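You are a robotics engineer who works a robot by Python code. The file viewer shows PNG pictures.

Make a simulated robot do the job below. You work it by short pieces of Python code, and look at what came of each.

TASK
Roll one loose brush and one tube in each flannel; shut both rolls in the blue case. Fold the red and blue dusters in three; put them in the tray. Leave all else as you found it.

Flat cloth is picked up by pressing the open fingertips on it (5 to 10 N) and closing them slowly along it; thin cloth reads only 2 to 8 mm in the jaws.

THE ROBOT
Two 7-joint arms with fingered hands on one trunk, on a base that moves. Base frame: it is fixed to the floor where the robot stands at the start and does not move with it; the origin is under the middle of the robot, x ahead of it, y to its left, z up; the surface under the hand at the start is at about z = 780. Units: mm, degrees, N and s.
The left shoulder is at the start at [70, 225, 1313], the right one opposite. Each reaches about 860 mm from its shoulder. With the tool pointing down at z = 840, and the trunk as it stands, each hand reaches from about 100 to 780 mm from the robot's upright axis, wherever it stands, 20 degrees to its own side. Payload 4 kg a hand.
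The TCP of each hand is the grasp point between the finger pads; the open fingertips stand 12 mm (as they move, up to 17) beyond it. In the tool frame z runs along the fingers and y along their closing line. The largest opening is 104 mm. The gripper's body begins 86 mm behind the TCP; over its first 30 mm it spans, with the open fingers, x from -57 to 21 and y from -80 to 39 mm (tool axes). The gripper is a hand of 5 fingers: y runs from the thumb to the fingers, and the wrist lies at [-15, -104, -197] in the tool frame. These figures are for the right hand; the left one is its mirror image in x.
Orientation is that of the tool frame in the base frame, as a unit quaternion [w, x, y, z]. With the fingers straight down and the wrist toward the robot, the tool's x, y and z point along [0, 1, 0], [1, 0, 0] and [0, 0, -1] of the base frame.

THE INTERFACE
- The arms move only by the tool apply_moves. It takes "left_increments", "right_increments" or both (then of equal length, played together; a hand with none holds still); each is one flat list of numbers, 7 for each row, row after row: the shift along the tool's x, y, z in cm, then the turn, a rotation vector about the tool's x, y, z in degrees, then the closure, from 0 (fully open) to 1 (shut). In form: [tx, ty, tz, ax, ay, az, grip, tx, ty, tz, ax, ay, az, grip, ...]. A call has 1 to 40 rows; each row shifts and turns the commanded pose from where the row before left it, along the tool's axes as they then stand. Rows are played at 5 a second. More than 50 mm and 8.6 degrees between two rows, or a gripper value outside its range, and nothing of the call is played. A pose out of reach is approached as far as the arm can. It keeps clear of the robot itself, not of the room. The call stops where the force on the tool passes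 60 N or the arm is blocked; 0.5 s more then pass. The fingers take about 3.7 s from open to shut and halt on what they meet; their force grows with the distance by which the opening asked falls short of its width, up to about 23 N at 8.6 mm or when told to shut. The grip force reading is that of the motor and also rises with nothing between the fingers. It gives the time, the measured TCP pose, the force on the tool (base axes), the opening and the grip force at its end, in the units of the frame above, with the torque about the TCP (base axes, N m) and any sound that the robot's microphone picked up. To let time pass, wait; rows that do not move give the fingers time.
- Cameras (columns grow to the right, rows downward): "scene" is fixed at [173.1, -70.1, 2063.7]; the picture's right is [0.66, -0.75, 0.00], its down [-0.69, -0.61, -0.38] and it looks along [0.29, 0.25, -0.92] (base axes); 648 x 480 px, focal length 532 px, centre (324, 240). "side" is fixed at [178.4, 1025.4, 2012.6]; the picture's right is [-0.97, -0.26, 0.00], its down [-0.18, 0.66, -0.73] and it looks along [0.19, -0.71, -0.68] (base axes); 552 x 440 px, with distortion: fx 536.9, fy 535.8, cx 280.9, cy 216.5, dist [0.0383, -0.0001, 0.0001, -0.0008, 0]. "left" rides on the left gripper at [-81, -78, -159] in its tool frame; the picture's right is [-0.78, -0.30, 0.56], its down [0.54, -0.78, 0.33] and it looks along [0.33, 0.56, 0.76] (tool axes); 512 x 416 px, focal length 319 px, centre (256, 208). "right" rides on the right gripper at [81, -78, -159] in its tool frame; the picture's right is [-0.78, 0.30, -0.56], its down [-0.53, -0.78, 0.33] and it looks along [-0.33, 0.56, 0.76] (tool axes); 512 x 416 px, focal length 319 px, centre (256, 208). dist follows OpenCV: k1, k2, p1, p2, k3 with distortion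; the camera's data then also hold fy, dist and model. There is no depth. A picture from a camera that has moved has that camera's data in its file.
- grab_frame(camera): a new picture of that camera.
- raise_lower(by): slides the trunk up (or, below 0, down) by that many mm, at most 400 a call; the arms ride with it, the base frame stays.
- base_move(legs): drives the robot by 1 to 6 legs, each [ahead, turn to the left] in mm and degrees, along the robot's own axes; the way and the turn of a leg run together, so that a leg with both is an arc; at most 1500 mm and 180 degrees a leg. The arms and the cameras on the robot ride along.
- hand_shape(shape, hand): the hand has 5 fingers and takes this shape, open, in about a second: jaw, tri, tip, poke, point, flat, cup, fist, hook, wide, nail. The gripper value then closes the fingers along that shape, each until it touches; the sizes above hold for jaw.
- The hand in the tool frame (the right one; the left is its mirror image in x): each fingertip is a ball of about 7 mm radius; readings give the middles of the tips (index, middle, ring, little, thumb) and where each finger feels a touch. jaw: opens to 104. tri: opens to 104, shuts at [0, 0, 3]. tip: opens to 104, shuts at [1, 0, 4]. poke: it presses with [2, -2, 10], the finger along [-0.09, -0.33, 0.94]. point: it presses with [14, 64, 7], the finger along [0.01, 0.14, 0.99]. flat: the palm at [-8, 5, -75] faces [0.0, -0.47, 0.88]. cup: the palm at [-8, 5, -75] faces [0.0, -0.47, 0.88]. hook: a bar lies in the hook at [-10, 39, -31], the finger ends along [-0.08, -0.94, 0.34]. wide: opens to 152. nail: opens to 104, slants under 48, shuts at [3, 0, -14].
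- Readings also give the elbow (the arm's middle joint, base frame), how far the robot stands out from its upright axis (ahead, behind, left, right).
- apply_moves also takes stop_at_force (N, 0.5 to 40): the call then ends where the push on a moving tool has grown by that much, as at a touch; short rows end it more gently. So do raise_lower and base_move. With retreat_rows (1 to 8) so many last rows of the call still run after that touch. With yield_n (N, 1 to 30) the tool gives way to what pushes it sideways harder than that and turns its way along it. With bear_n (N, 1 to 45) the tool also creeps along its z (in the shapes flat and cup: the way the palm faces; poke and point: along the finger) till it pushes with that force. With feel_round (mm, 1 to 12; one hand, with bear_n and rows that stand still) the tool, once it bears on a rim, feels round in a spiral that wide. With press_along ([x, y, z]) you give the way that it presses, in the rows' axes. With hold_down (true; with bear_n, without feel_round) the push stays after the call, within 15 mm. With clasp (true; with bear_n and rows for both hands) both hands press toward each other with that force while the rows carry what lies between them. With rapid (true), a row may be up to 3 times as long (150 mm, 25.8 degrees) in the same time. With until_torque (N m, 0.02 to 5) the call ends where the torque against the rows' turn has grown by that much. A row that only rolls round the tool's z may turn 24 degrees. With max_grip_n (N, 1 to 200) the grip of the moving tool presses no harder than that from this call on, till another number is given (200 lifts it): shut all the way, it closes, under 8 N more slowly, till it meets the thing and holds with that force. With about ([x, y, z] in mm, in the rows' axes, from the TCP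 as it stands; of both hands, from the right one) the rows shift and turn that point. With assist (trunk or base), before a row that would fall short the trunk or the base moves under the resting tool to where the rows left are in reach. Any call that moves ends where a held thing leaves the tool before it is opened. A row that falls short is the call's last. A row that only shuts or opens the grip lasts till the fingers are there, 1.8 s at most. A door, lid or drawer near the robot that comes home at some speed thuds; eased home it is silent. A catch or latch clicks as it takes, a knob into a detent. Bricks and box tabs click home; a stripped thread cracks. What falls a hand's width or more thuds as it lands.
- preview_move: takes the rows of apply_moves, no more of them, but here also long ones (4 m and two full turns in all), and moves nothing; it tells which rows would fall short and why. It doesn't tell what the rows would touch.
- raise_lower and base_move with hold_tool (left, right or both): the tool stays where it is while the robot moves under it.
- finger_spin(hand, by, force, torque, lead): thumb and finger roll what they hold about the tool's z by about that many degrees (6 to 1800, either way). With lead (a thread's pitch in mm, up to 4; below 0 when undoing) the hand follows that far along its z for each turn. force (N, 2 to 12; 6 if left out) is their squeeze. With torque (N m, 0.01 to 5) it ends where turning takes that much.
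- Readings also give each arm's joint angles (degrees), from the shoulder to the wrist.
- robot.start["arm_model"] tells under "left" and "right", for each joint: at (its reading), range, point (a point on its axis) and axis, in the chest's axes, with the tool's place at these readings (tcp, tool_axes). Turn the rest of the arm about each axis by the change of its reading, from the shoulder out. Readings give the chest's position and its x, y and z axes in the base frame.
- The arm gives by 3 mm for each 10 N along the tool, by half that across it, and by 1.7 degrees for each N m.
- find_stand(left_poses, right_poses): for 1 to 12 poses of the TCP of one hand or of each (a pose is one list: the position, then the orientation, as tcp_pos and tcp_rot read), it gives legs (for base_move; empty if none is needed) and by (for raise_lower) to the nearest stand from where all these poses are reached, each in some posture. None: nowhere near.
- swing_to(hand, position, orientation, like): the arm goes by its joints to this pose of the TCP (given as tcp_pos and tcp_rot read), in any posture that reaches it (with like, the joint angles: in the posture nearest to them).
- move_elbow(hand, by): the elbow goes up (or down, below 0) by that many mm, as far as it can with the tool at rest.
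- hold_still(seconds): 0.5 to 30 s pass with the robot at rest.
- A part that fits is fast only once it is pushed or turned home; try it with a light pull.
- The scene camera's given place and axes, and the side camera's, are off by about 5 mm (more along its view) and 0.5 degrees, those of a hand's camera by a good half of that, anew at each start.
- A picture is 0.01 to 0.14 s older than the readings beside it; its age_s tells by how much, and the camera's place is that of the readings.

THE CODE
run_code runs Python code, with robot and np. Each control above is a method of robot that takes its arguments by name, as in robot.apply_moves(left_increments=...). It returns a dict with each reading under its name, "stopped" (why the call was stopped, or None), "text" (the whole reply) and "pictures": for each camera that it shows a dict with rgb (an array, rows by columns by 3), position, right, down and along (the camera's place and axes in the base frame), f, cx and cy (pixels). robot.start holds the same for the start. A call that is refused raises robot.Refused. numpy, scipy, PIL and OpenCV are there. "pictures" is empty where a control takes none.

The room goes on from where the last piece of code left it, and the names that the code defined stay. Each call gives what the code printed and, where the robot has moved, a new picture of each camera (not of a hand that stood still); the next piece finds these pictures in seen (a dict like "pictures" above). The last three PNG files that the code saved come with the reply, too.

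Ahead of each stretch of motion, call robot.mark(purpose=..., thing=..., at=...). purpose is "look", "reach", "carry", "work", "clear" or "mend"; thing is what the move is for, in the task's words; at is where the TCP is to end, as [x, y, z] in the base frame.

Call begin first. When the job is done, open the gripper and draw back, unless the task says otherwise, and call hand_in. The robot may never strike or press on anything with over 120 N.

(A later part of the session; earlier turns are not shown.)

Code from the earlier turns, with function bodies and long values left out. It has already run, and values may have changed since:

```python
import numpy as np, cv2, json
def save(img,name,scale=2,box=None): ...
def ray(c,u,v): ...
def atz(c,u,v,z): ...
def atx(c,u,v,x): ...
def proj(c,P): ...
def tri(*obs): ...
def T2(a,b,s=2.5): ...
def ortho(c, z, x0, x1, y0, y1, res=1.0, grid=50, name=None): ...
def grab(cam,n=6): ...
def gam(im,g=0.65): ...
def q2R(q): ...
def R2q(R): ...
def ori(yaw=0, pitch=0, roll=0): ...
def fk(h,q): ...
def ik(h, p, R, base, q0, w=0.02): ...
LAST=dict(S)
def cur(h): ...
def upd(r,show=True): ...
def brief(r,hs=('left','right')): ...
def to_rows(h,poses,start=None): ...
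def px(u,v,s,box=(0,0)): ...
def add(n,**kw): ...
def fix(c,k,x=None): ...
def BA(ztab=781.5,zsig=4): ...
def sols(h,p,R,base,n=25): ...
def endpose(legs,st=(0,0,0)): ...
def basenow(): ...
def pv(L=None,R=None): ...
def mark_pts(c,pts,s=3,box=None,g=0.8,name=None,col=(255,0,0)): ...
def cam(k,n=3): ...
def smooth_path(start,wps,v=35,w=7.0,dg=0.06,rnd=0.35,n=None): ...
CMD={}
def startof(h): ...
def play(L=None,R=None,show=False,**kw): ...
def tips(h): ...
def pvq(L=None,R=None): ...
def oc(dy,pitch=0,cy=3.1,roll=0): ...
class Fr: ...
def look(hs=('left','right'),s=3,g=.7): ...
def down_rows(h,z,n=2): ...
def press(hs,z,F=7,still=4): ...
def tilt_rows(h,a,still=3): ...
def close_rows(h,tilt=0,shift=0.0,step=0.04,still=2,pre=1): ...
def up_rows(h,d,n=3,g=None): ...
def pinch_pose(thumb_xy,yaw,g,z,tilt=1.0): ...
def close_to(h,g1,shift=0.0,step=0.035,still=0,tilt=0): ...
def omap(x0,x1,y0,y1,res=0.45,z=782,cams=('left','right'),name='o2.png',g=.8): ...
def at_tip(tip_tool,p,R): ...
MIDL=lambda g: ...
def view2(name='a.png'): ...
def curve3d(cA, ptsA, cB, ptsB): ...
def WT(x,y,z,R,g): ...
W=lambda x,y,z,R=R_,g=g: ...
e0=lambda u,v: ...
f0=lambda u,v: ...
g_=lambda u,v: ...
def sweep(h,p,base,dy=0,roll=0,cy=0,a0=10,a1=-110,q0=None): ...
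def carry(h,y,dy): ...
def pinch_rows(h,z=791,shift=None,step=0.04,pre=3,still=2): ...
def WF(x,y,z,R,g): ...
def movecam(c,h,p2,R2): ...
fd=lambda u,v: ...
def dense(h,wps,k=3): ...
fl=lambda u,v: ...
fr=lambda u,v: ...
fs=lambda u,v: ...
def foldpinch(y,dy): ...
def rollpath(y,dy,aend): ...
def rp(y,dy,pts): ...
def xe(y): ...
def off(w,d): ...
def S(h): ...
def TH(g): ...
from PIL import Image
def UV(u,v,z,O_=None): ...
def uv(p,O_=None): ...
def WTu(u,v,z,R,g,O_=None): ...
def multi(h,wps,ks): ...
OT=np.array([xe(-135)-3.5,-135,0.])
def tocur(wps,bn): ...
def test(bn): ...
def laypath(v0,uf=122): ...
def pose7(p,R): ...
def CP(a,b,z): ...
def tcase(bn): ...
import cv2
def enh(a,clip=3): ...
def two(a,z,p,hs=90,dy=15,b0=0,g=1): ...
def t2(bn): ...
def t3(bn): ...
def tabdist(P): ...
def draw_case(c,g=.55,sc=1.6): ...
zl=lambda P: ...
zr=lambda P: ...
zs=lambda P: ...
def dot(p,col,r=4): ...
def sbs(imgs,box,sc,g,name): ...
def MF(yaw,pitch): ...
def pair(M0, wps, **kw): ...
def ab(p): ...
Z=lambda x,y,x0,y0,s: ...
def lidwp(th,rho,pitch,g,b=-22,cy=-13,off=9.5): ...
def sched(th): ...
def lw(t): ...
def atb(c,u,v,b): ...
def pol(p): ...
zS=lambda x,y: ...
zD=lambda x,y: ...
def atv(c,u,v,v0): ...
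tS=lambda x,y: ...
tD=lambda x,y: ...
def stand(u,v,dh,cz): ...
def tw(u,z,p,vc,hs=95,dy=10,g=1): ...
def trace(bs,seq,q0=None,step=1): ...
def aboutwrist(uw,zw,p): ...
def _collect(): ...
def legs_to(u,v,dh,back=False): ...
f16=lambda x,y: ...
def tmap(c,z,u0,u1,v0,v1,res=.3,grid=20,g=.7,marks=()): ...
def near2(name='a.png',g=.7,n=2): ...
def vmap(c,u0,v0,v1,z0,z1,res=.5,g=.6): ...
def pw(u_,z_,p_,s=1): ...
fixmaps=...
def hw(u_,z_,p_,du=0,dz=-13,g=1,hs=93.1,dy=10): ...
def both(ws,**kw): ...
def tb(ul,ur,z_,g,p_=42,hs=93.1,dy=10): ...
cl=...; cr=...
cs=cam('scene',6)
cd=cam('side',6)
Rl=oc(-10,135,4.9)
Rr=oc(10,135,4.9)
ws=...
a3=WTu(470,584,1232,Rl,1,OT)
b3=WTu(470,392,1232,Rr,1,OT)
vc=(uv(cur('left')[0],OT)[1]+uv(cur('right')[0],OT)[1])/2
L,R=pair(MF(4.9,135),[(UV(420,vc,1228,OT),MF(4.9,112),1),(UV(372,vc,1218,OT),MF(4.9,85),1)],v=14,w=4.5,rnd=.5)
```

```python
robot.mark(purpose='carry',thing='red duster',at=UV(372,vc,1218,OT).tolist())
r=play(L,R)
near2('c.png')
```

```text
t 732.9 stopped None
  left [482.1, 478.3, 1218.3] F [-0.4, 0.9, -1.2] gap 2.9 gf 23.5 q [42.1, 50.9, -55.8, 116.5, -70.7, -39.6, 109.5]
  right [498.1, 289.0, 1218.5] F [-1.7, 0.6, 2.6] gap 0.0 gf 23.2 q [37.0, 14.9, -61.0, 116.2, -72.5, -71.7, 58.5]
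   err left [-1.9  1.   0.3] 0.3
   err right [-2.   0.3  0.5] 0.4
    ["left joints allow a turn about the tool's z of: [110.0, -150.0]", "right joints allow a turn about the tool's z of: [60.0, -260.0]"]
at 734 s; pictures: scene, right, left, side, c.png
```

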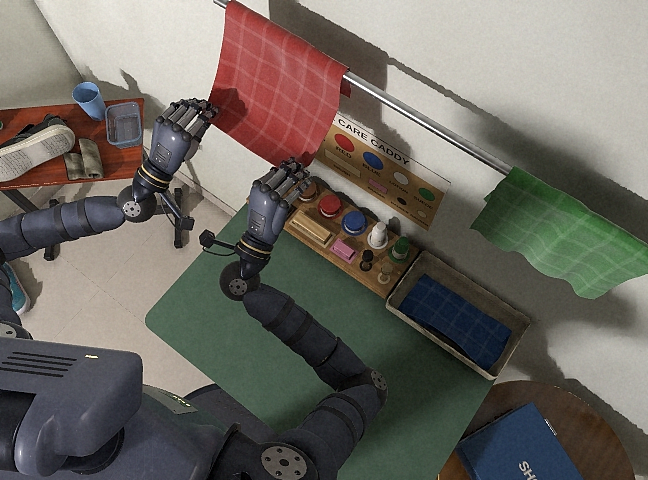

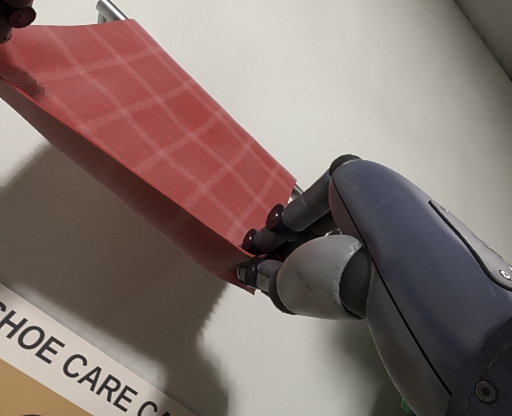

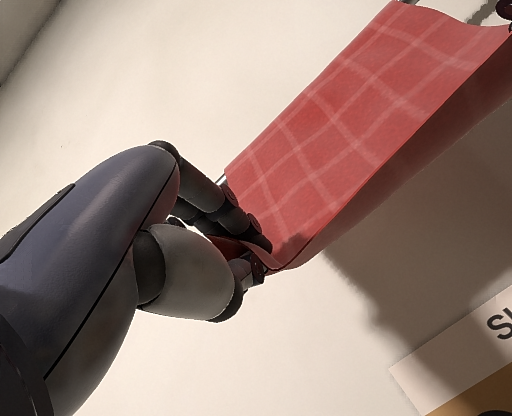

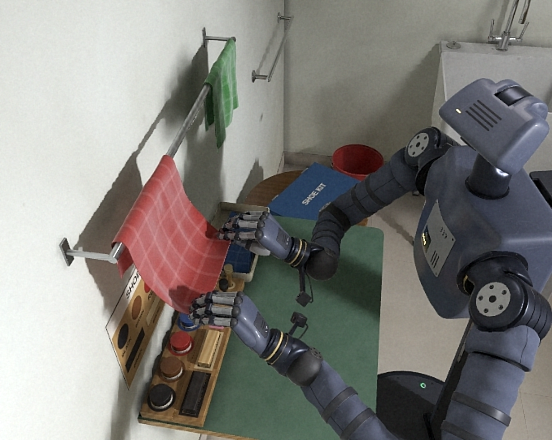

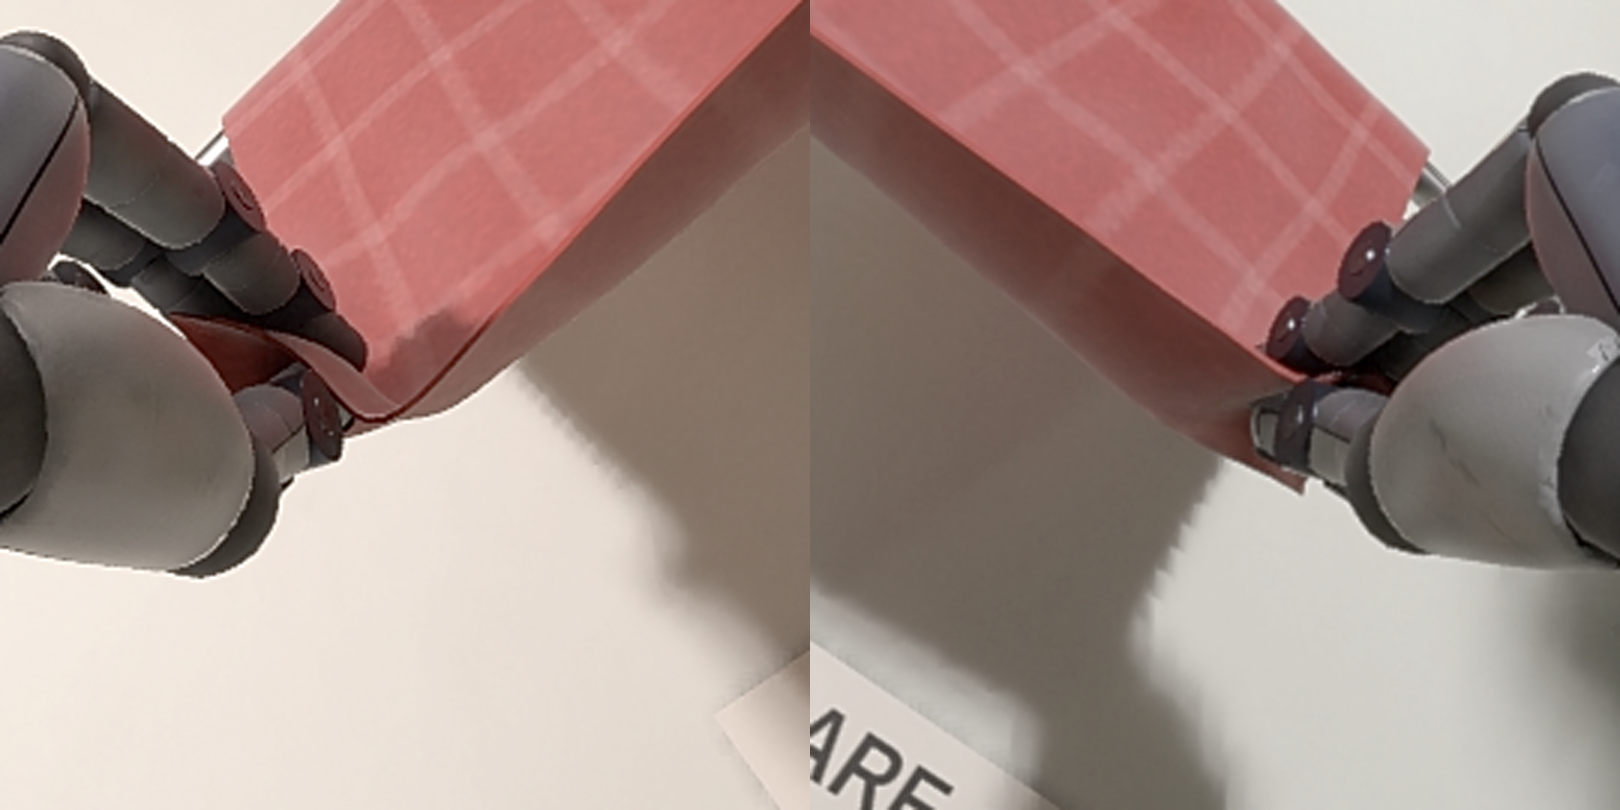

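```python
robot.mark(purpose='carry',thing='red duster',at=UV(157,311,1218,OT).tolist())
r=robot.base_move(legs=[[-250,-14.6]]);upd(r,False);CMD.clear();brief(r)
print(r['robot x, y, heading'],uv(np.r_[r['robot x, y, heading'][:2],0],OT),uv(cur('left')[0],OT),uv(cur('right')[0],OT))
print([l for l in r['text'].split('\n') if 'sound' in l or 'hear' in l])
```

```text
t 736.0 stopped None
  left [310.5, 280.7, 1217.5] F [-1.6, 1.4, -2.0] gap 2.9 gf 23.0 q [42.2, 50.8, -55.8, 116.4, -70.4, -39.6, 109.3]
  right [277.5, 93.9, 1218.0] F [-3.2, 1.2, 2.5] gap 0.0 gf 23.1 q [37.0, 14.9, -61.0, 116.1, -72.7, -71.8, 58.5]
[-286.6, 87.5, 4.9] [-429.  260.    0.] [ 182.  402. 1218.] [ 134.  218. 1218.]
[]
at 736 s; pictures: scene, right, left, side
```

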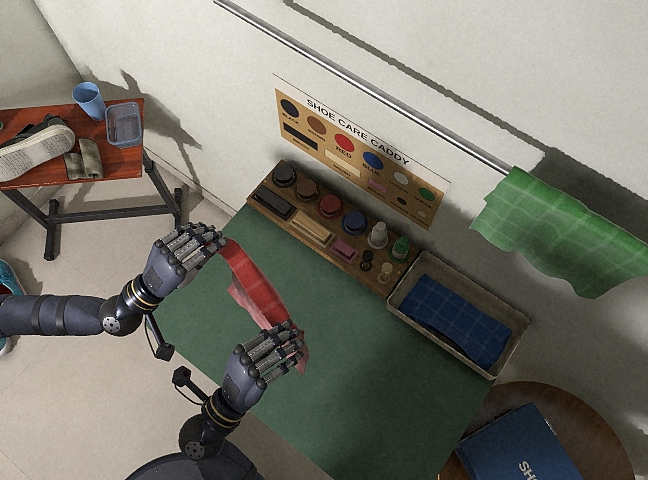

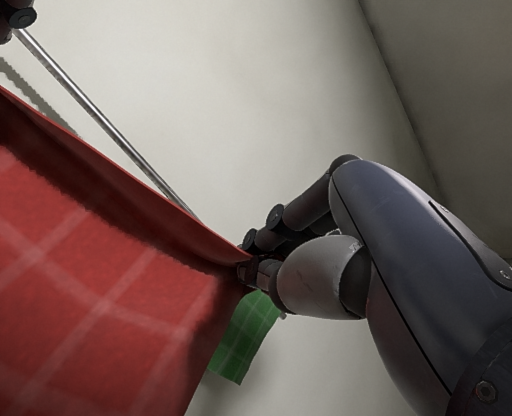

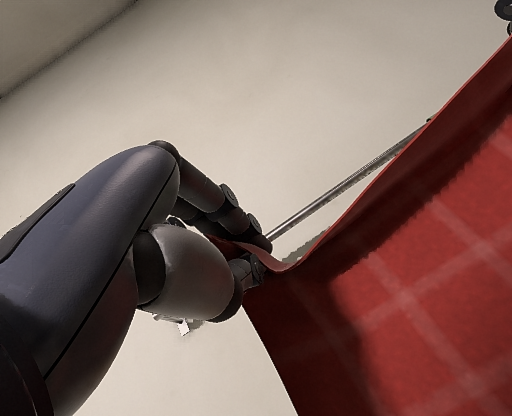

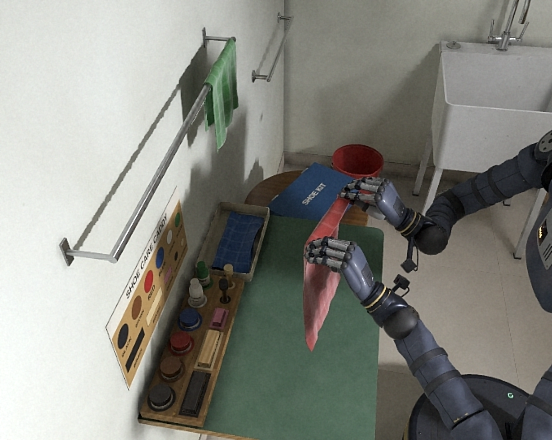

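```python
VC=260
robot.mark(purpose='carry',thing='red duster',at=UV(112,VC,1168,OT).tolist())
r=robot.raise_lower(by=88,hold_tool='both');upd(r,False);CMD.clear();brief(r);print(r['chest position'])
L,R=pair(MF(4.9-14.6,85),[(UV(112,VC,1168,OT),MF(4.9,20),1)],v=14,w=4.5,rnd=.5)
print(len(L),uv(L[-1][0],OT),uv(R[-1][0],OT),np.degrees((L[-1][1].inv()*oc(-10,20,4.9)).magnitude()),np.degrees((R[-1][1].inv()*oc(10,20,4.9)).magnitude()))
ok=pvq(L,R)
trace(basenow(),list(zip(L,R)),step=4)
```

```text
t 738.2 stopped None
  left [309.6, 280.4, 1217.2] F [-1.2, 1.4, -1.8] gap 2.9 gf 23.1 q [35.4, 48.0, -60.5, 107.6, -89.9, -45.2, 124.0]
  right [276.9, 94.2, 1217.5] F [-3.2, 1.8, 2.2] gap 0.0 gf 23.2 q [31.2, 17.1, -66.2, 107.1, -83.3, -73.8, 73.2]
[-284.9, 86.4, 1351.6]
17 [ 112.  355. 1168.] [ 112.  165. 1168.] 0.177655698691698 0.23855830015428597
PREVIEW 17 every row is in reach
left 0 [35, 48, -60, 109, -87, -44, 122] 0.0 elbow [-215.  718. 1167.] wrist [ -12.  484. 1138.]
left 4 [39, 51, -63, 120, -51, -46, 93] 0.0 elbow [-210.  728. 1184.] wrist [ -48.  463. 1183.]
left 8 [48, 50, -67, 128, -20, -59, 75] 0.0 elbow [-183.  724. 1206.] wrist [ -66.  438. 1234.]
left 12 [56, 45, -67, 129, 5, -74, 66] 0.0 elbow [-148.  704. 1222.] wrist [ -64.  411. 1283.]
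left 16 [62, 39, -65, 127, 22, -86, 63] 0.0 elbow [-119.  679. 1232.] wrist [ -50.  388. 1318.]
right 0 [31, 17, -66, 108, -82, -73, 72] 0.0 elbow [-186.  -48. 1081.] wrist [ -76.  237. 1138.]
right 4 [30, 20, -61, 120, -59, -73, 58] 0.0 elbow [-192.  -63. 1083.] wrist [ -96.  212. 1191.]
right 8 [32, 22, -54, 127, -34, -80, 47] 0.0 elbow [-182.  -73. 1093.] wrist [ -97.  185. 1244.]
right 12 [35, 22, -45, 129, -9, -88, 40] 0.0 elbow [-166.  -79. 1107.] wrist [ -78.  156. 1290.]
right 16 [38, 22, -38, 126, 9, -94, 36] 0.0 elbow [-154.  -80. 1118.] wrist [ -50.  133. 1319.]
at 738 s; pictures: scene, side
```

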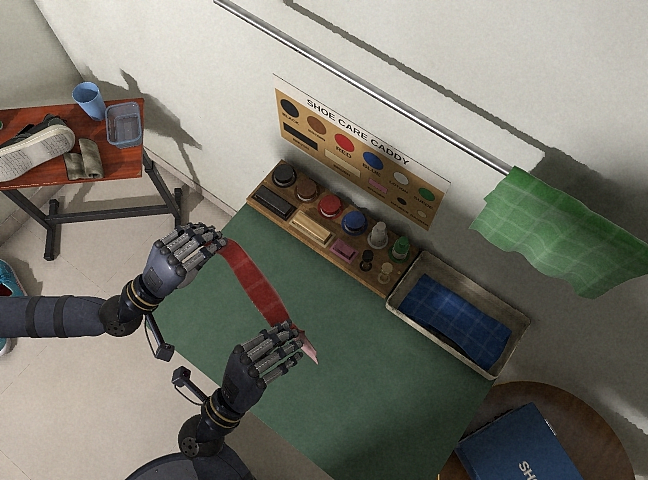

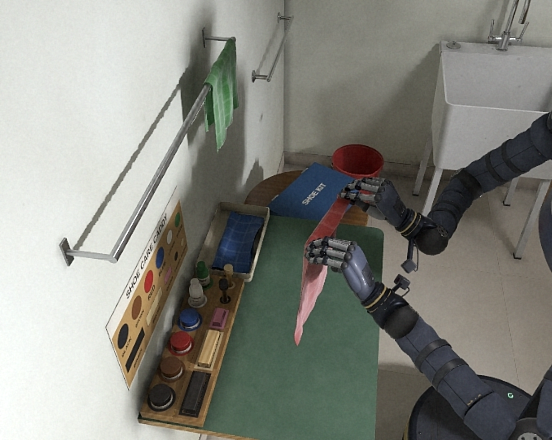

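```python
r=play(L,R)
r=robot.hold_still(seconds=2);upd(r,False)
cl,cr,cs,cd=cam('left',2),cam('right',2),cam('scene',3),cam('side',3)
a=vmap(cl,112,VC-170,VC+170,790,1200,.5,.7);b=vmap(cr,112,VC-170,VC+170,790,1200,.5,.7)
Image.fromarray(np.hstack([a,b])).save('a.png')
near2('c.png')
save(gam(cd['rgb'],.8),'b.png',4,(260,180,460,400))
```

```text
t 744.5 stopped None
  left [244.5, 228.6, 1168.6] F [0.9, 1.5, -0.6] gap 3.5 gf 22.9 q [58.9, 38.5, -62.3, 126.7, 21.1, -86.8, 60.3]
  right [260.3, 38.6, 1169.1] F [0.3, 1.4, 1.1] gap 0.0 gf 23.1 q [37.0, 21.0, -36.5, 126.5, 8.6, -94.1, 34.4]
   err left [0.  0.8 1.1] 0.1
   err right [-0.2 -0.8  0.6] 0.1
    ["left joints allow a turn about the tool's z of: [240.0, -40.0]", "right joints allow a turn about the tool's z of: [60.0, -240.0]"]
at 747 s; pictures: scene, right, left, side, a.png, c.png, b.png
```

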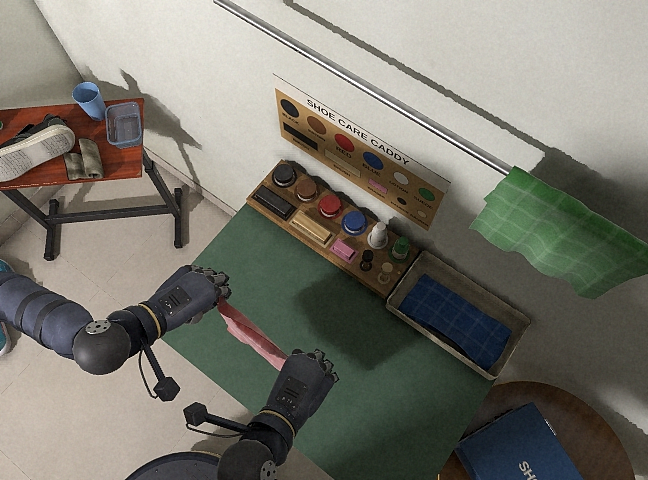

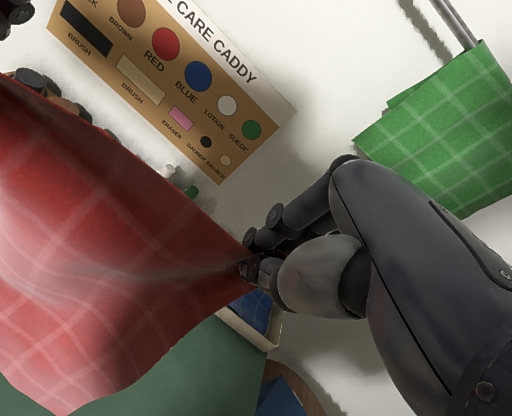

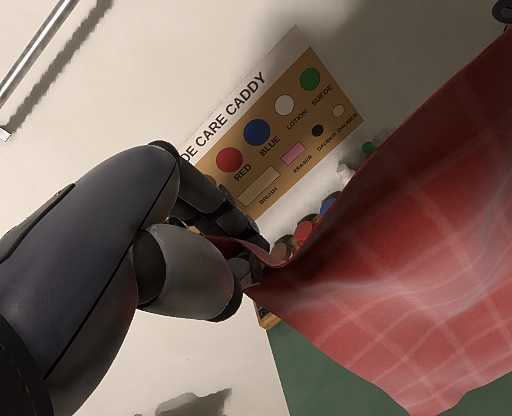

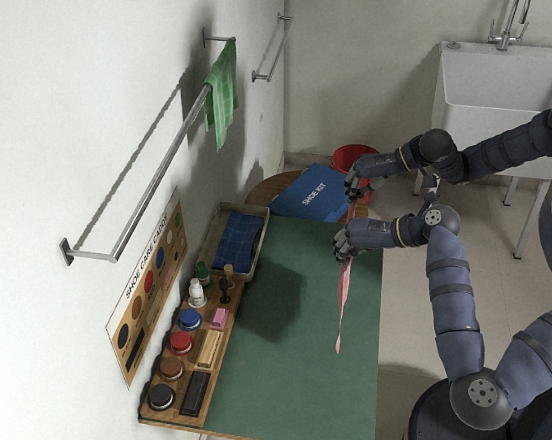

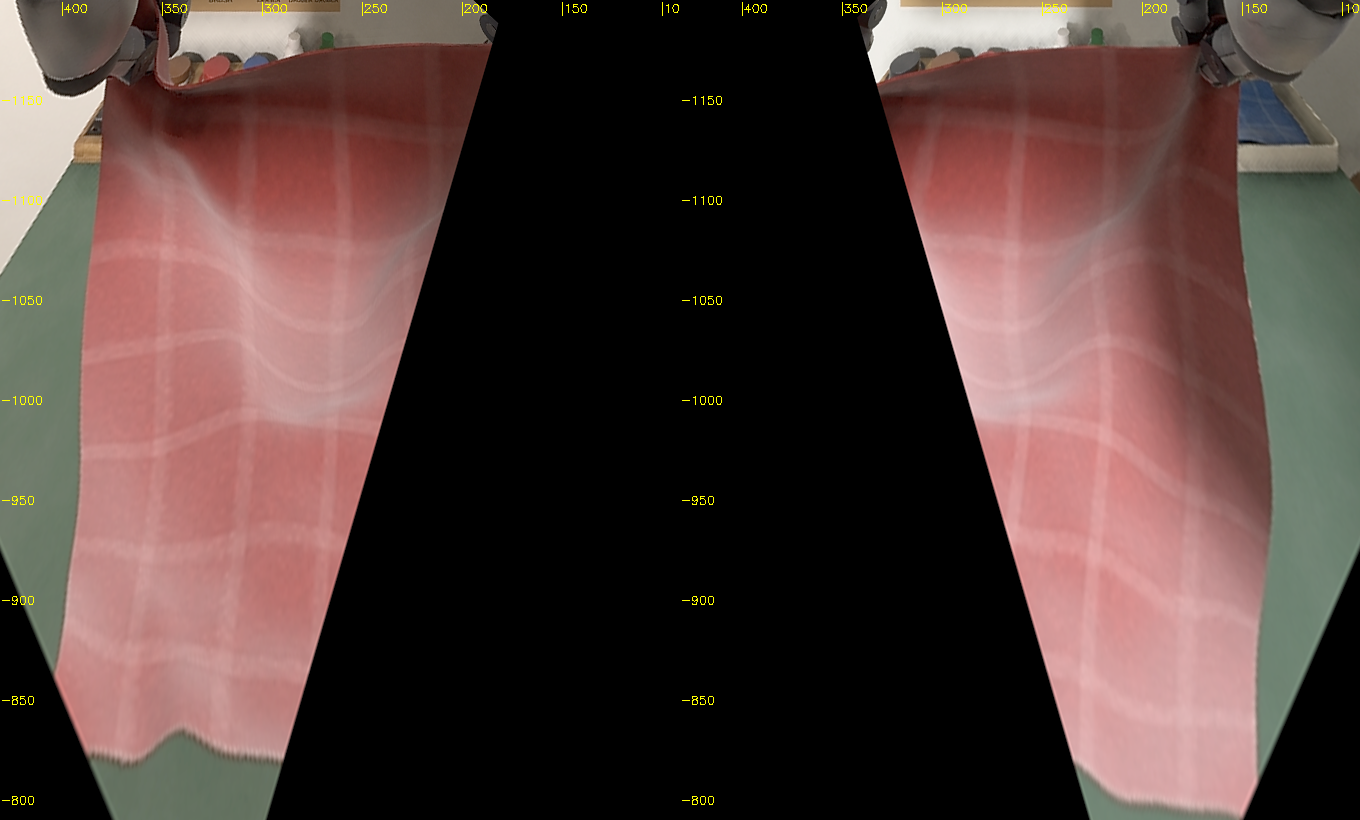

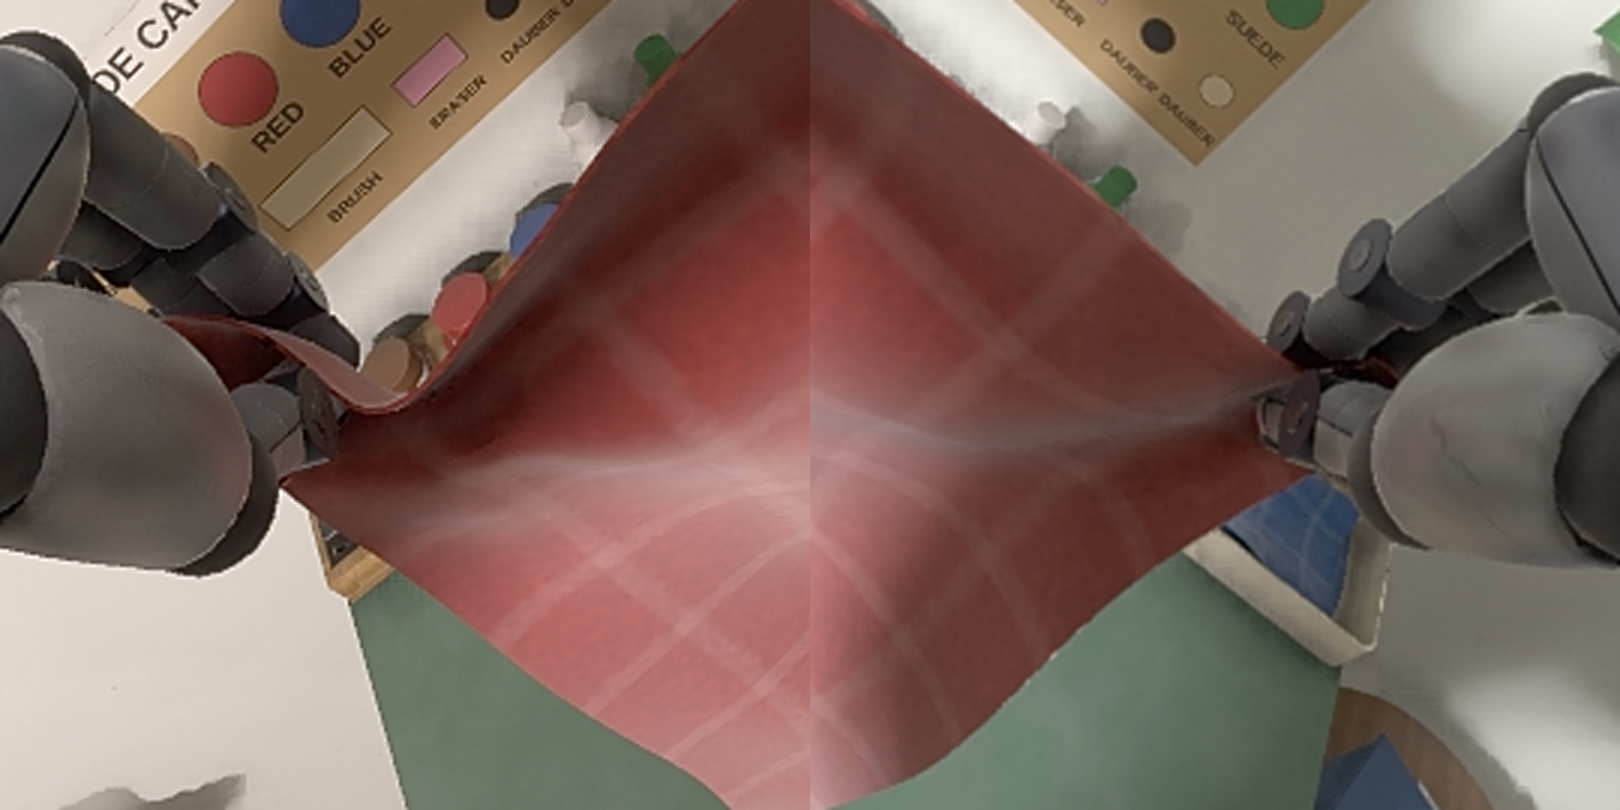

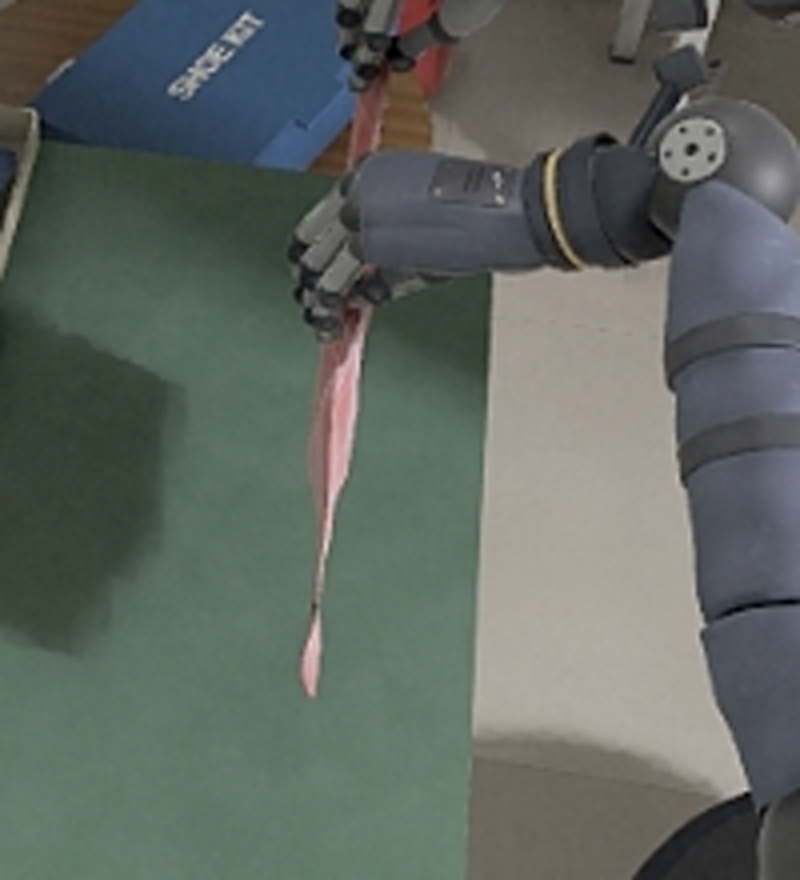

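```python
cl,cr,cs,cd=cam('left',4),cam('right',4),cam('scene',3),cam('side',3)
def enh(im):
    g=cv2.cvtColor(im,cv2.COLOR_RGB2GRAY).astype(np.float32)
    d=g-cv2.GaussianBlur(g,(0,0),8)
    return np.clip(im.astype(np.float32)*.8+d[...,None]*7,0,255).astype(np.uint8)
a=cv2.resize(enh(cl['rgb'])[60:416,240:512],None,fx=3,fy=3,interpolation=cv2.INTER_CUBIC)
b=cv2.resize(enh(cr['rgb'])[60:416,0:272],None,fx=3,fy=3,interpolation=cv2.INTER_CUBIC)
Image.fromarray(np.hstack([a,b])).save('a.png')
for v0 in (375,385,395): print(v0,uv(atv(cd,337.7,353.8,v0),OT))
save(gam(cs['rgb'],.8),'b.png',5,(180,260,360,420))
```

```text
375 [106. 375. 821.]
385 [106. 385. 836.]
395 [106. 395. 851.]
at 747 s; pictures: a.png, b.png
```

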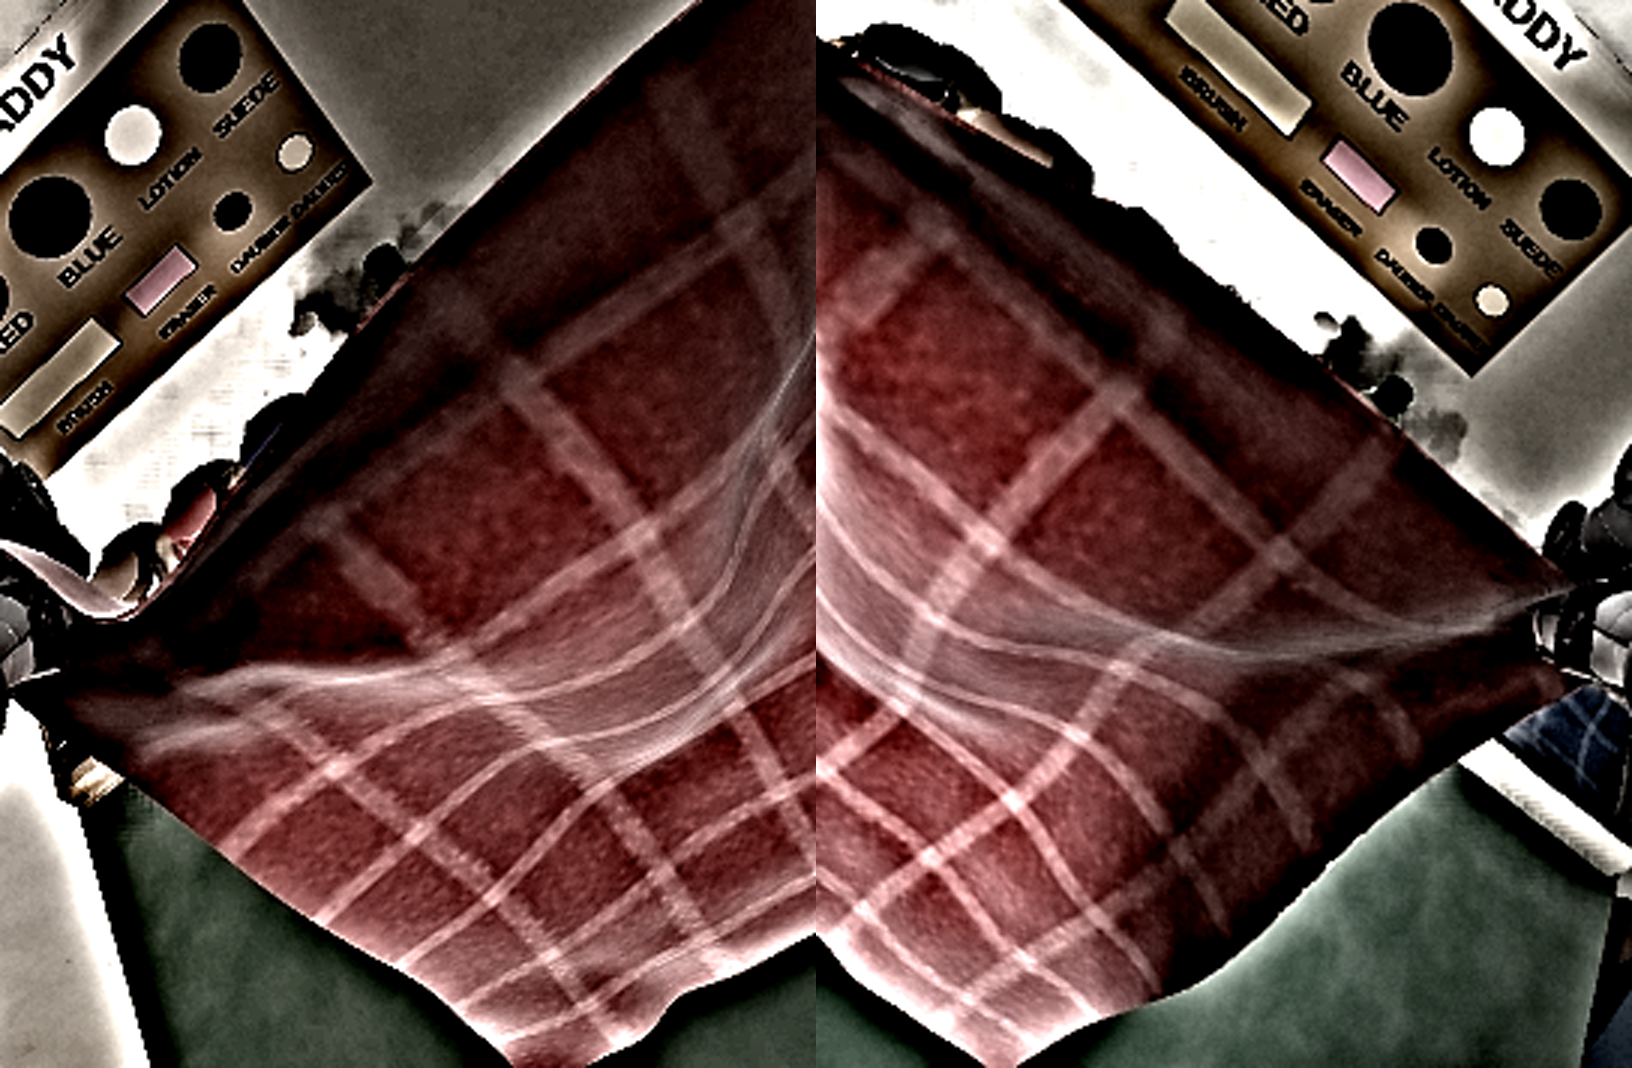

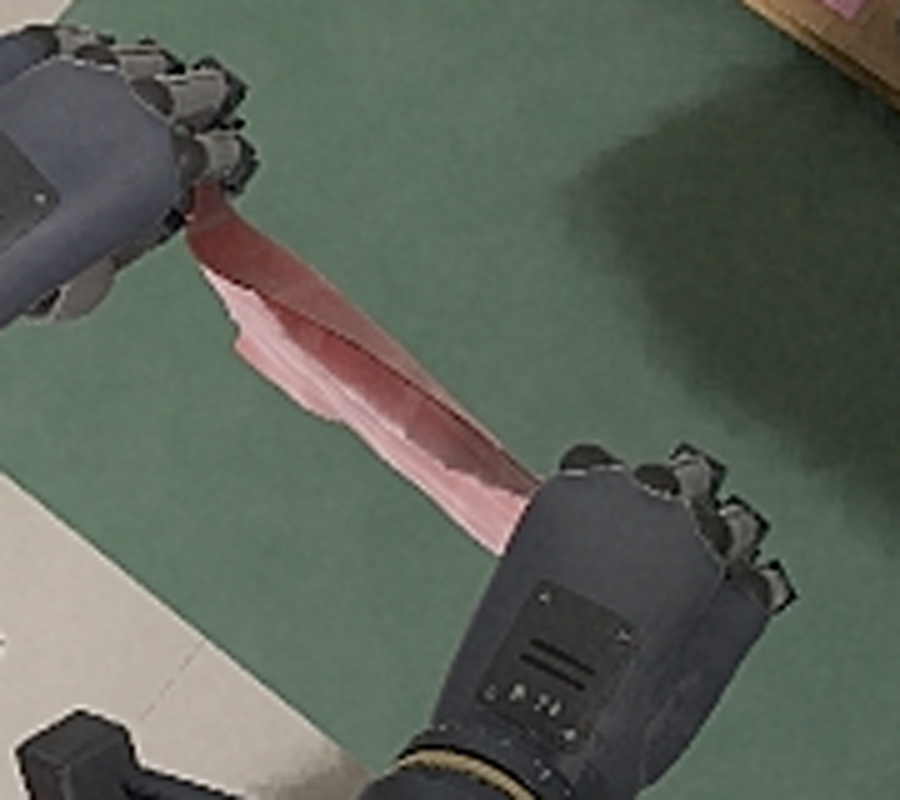

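```python
from scipy.optimize import least_squares
obsL={(3,1):(515,385),(3,2):(640,540),(3,3):(685,618),(3,6):(780,790),
(2,1):(330,520),(2,2):(455,655),(2,3):(495,700),(2,4):(545,742),(2,5):(600,785),(2,6):(660,860),(2,7):(700,935),
(1,2):(250,705),(1,3):(335,770),(1,4):(420,835),(1,5):(497,895),(1,6):(555,958),(1,7):(597,1005),(4,1):(738,232)}
obsR={(3,1):(1120,395),(3,2):(985,540),(3,3):(935,615),(3,6):(828,770),(2,1):(930,235),
(4,1):(1280,550),(4,2):(1170,635),(4,3):(1120,672),(4,4):(1072,735),(4,5):(1015,800),(4,6):(930,858),(4,7):(865,910),
(5,2):(1345,680),(5,3):(1255,760),(5,4):(1170,838),(5,5):(1095,912),(5,6):(1020,960),(5,7):(963,1000)}
oL={k:Z(x,y,240,60,3) for k,(x,y) in obsL.items()};oR={k:Z(x-816,y,0,60,3) for k,(x,y) in obsR.items()}
for k in oL:
    if k in oR:
        P,e=tri((cl,*oL[k]),(cr,*oR[k]));print(k,uv(P,OT),e)
keys=[(i,j) for i in range(1,6) for j in range(1,8)];ix={k:n for n,k in enumerate(keys)}
X0=np.array([UV(110,350-45*(i-1),1140-45*(j-1),OT) for i,j in keys])
def res(x):
    X=x.reshape(-1,3);r=[]
    for c,o in ((cl,oL),(cr,oR)):
        for k,p in o.items(): r+=list((proj(c,X[ix[k]])[0]-p)/1.2)
    for (i,j) in keys:
        if i<5: r.append((np.linalg.norm(X[ix[i,j]]-X[ix[i+1,j]])-44.7)/.8)
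        if j<7: r.append((np.linalg.norm(X[ix[i,j]]-X[ix[i,j+1]])-44.9)/.8)
        if 1<j<7: r+=list((X[ix[i,j-1]]+X[ix[i,j+1]]-2*X[ix[i,j]])/12)
        if 1<i<5: r+=list((X[ix[i-1,j]]+X[ix[i+1,j]]-2*X[ix[i,j]])/12)
    return np.array(r)
s=least_squares(res,X0.ravel());X=s.x.reshape(-1,3);print(s.cost)
for j in range(1,8): print(j,[uv(X[ix[i,j]],OT).astype(int).tolist() for i in range(1,6)])
```

```text
(3, 1) [ 115.  260. 1134.] [0.1, 0.1]
(3, 2) [ 100.  262. 1092.] [0.0, 0.0]
(3, 3) [ 105.  262. 1050.] [0.1, 0.1]
(3, 6) [124. 266. 904.] [0.9, 0.9]
(2, 1) [ 116.  305. 1136.] [0.8, 0.8]
(4, 1) [ 108.  216. 1137.] [0.2, 0.2]
30.263376490023717
1 [[112, 347, 1151], [113, 304, 1139], [115, 260, 1135], [109, 216, 1135], [120, 172, 1133]]
2 [[116, 348, 1107], [102, 306, 1096], [100, 262, 1092], [110, 219, 1090], [130, 178, 1089]]
3 [[120, 351, 1062], [114, 307, 1053], [107, 263, 1047], [122, 221, 1047], [127, 177, 1044]]
4 [[118, 351, 1017], [123, 308, 1009], [122, 263, 1005], [127, 219, 1002], [120, 175, 1000]]
5 [[114, 350, 972], [126, 307, 965], [126, 262, 960], [124, 217, 958], [111, 175, 956]]
6 [[109, 354, 927], [118, 310, 921], [119, 266, 916], [116, 222, 914], [106, 179, 911]]
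7 [[107, 360, 883], [111, 316, 877], [111, 272, 872], [109, 227, 870], [103, 182, 867]]
at 747 s; pictures: none, as the robot has not moved
```

```python
def rw(u_,z_,p_,du=0,dz=-12,g=1,hs=94.7,dy=10): return hw(u_,z_,p_,du,dz,g,hs,dy)
robot.mark(purpose='work',thing='red duster',at=UV(42,VC,1086,OT).tolist())
L,R=both([rw(122,1141,20),rw(116,1124,20),rw(80,1106,20),rw(42,1092,20)],v=9,w=3,rnd=.5)
print(len(L))
if pvq(L,R): r=play(L,R)
fixmaps('a.png')
save(gam(cam('side',3)['rgb'],.8),'b.png',4,(260,180,460,400))
```

```text
16
PREVIEW 16 every row is in reach
t 750.0 stopped None
  left [174.5, 222.1, 1080.8] F [1.9, 1.1, 0.2] gap 3.5 gf 22.9 q [45.7, 42.1, -71.8, 135.1, 2.7, -85.9, 68.7]
  right [191.0, 32.8, 1092.5] F [0.5, 0.4, 0.8] gap 0.0 gf 22.6 q [21.0, 26.4, -43.0, 135.6, -3.7, -88.4, 40.2]
   err left [-0.2  0.1  0.8] 0.4
   err right [ 0.2 -0.5  0.5] 0.2
    ["left joints allow a turn about the tool's z of: [290.0, -70.0]", "right joints allow a turn about the tool's z of: [60.0, -270.0]"]
at 750 s; pictures: scene, right, left, side, a.png, b.png
```

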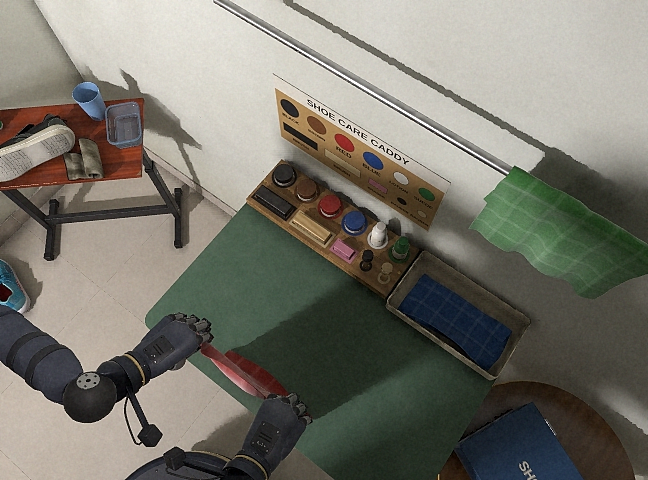

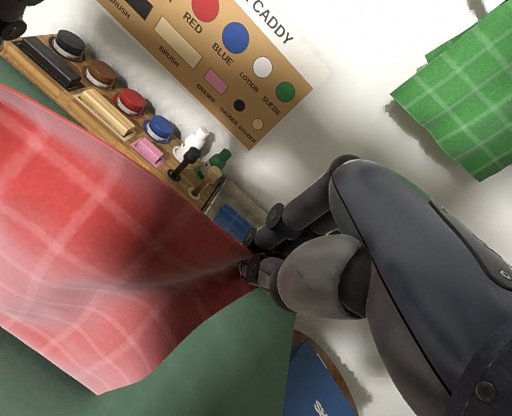

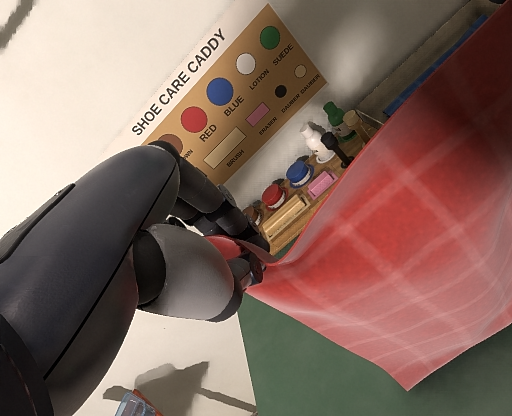

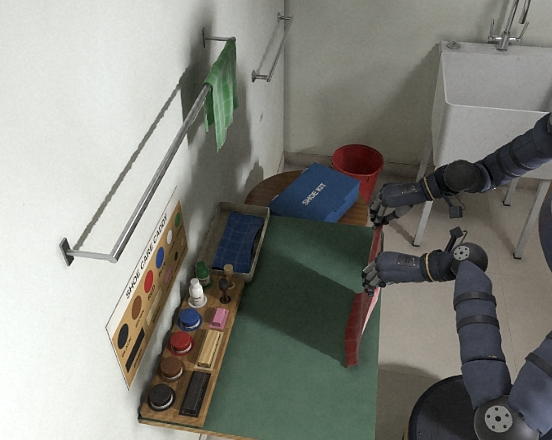

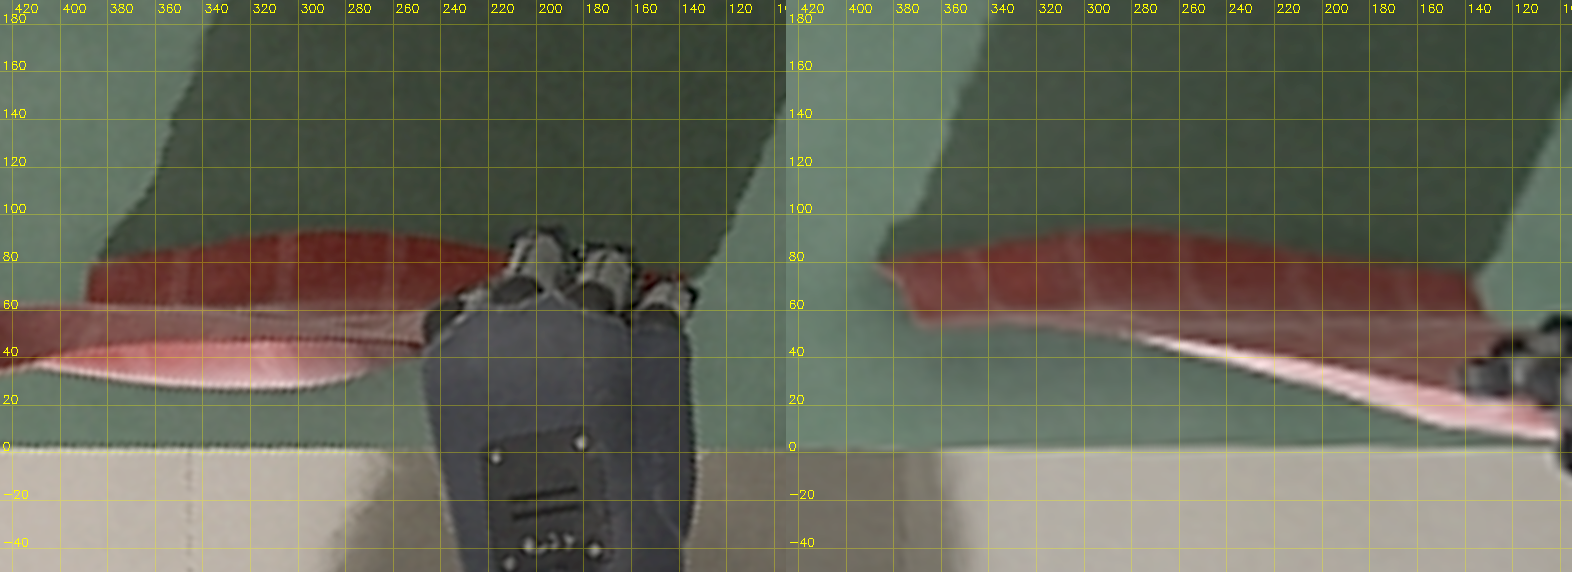

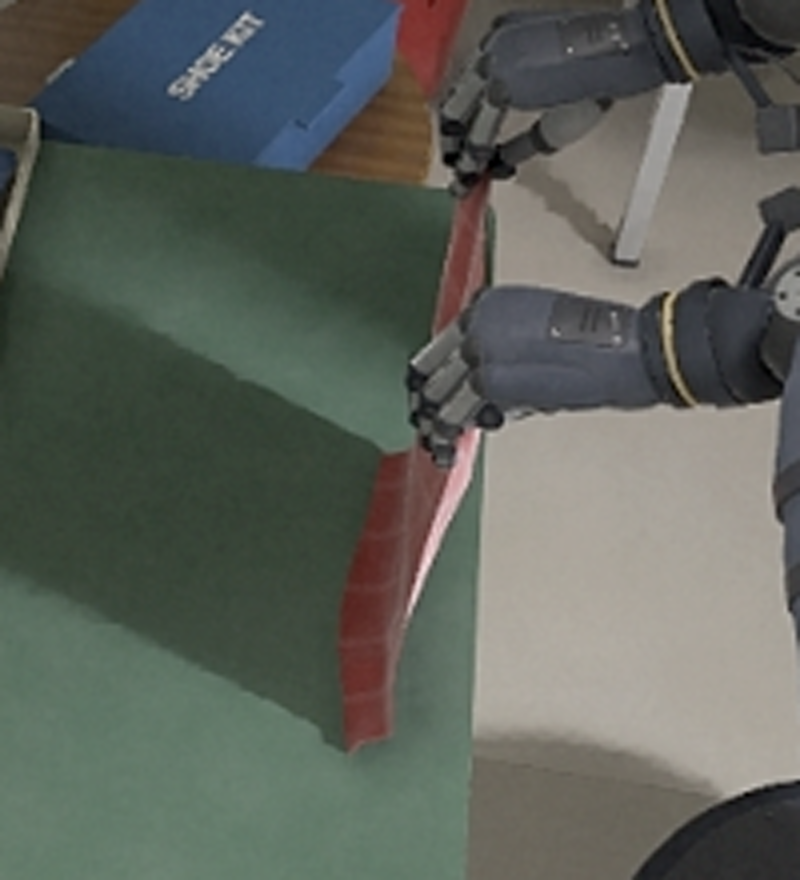

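```python
robot.mark(purpose='work',thing='red duster',at=UV(-20,VC,1002,OT).tolist())
L,R=both([rw(16,1056,18),rw(-20,1008,14)],v=10,w=3,rnd=.5)
print(len(L))
if pvq(L,R): r=play(L,R)
fixmaps('a.png',u0=-70,u1=150)
save(gam(cam('side',3)['rgb'],.8),'b.png',4,(280,190,480,410))
```

```text
12
PREVIEW 12 every row is in reach
t 753.3 stopped None
  left [113.3, 217.0, 997.2] F [0.2, 2.0, 0.1] gap 3.5 gf 23.5 q [35.2, 43.4, -79.0, 134.5, -7.0, -83.4, 74.1]
  right [129.5, 27.2, 1008.9] F [0.6, 0.5, 2.0] gap 0.0 gf 23.0 q [7.7, 30.8, -48.4, 135.7, -11.8, -81.5, 46.5]
   err left [0.4 0.3 1.2] 0.2
   err right [ 0.4 -0.8  0.9] 0.3
    ["left joints allow a turn about the tool's z of: [310.0, -80.0]", "right joints allow a turn about the tool's z of: [70.0, -310.0]"]
at 754 s; pictures: scene, right, left, side, a.png, b.png
```

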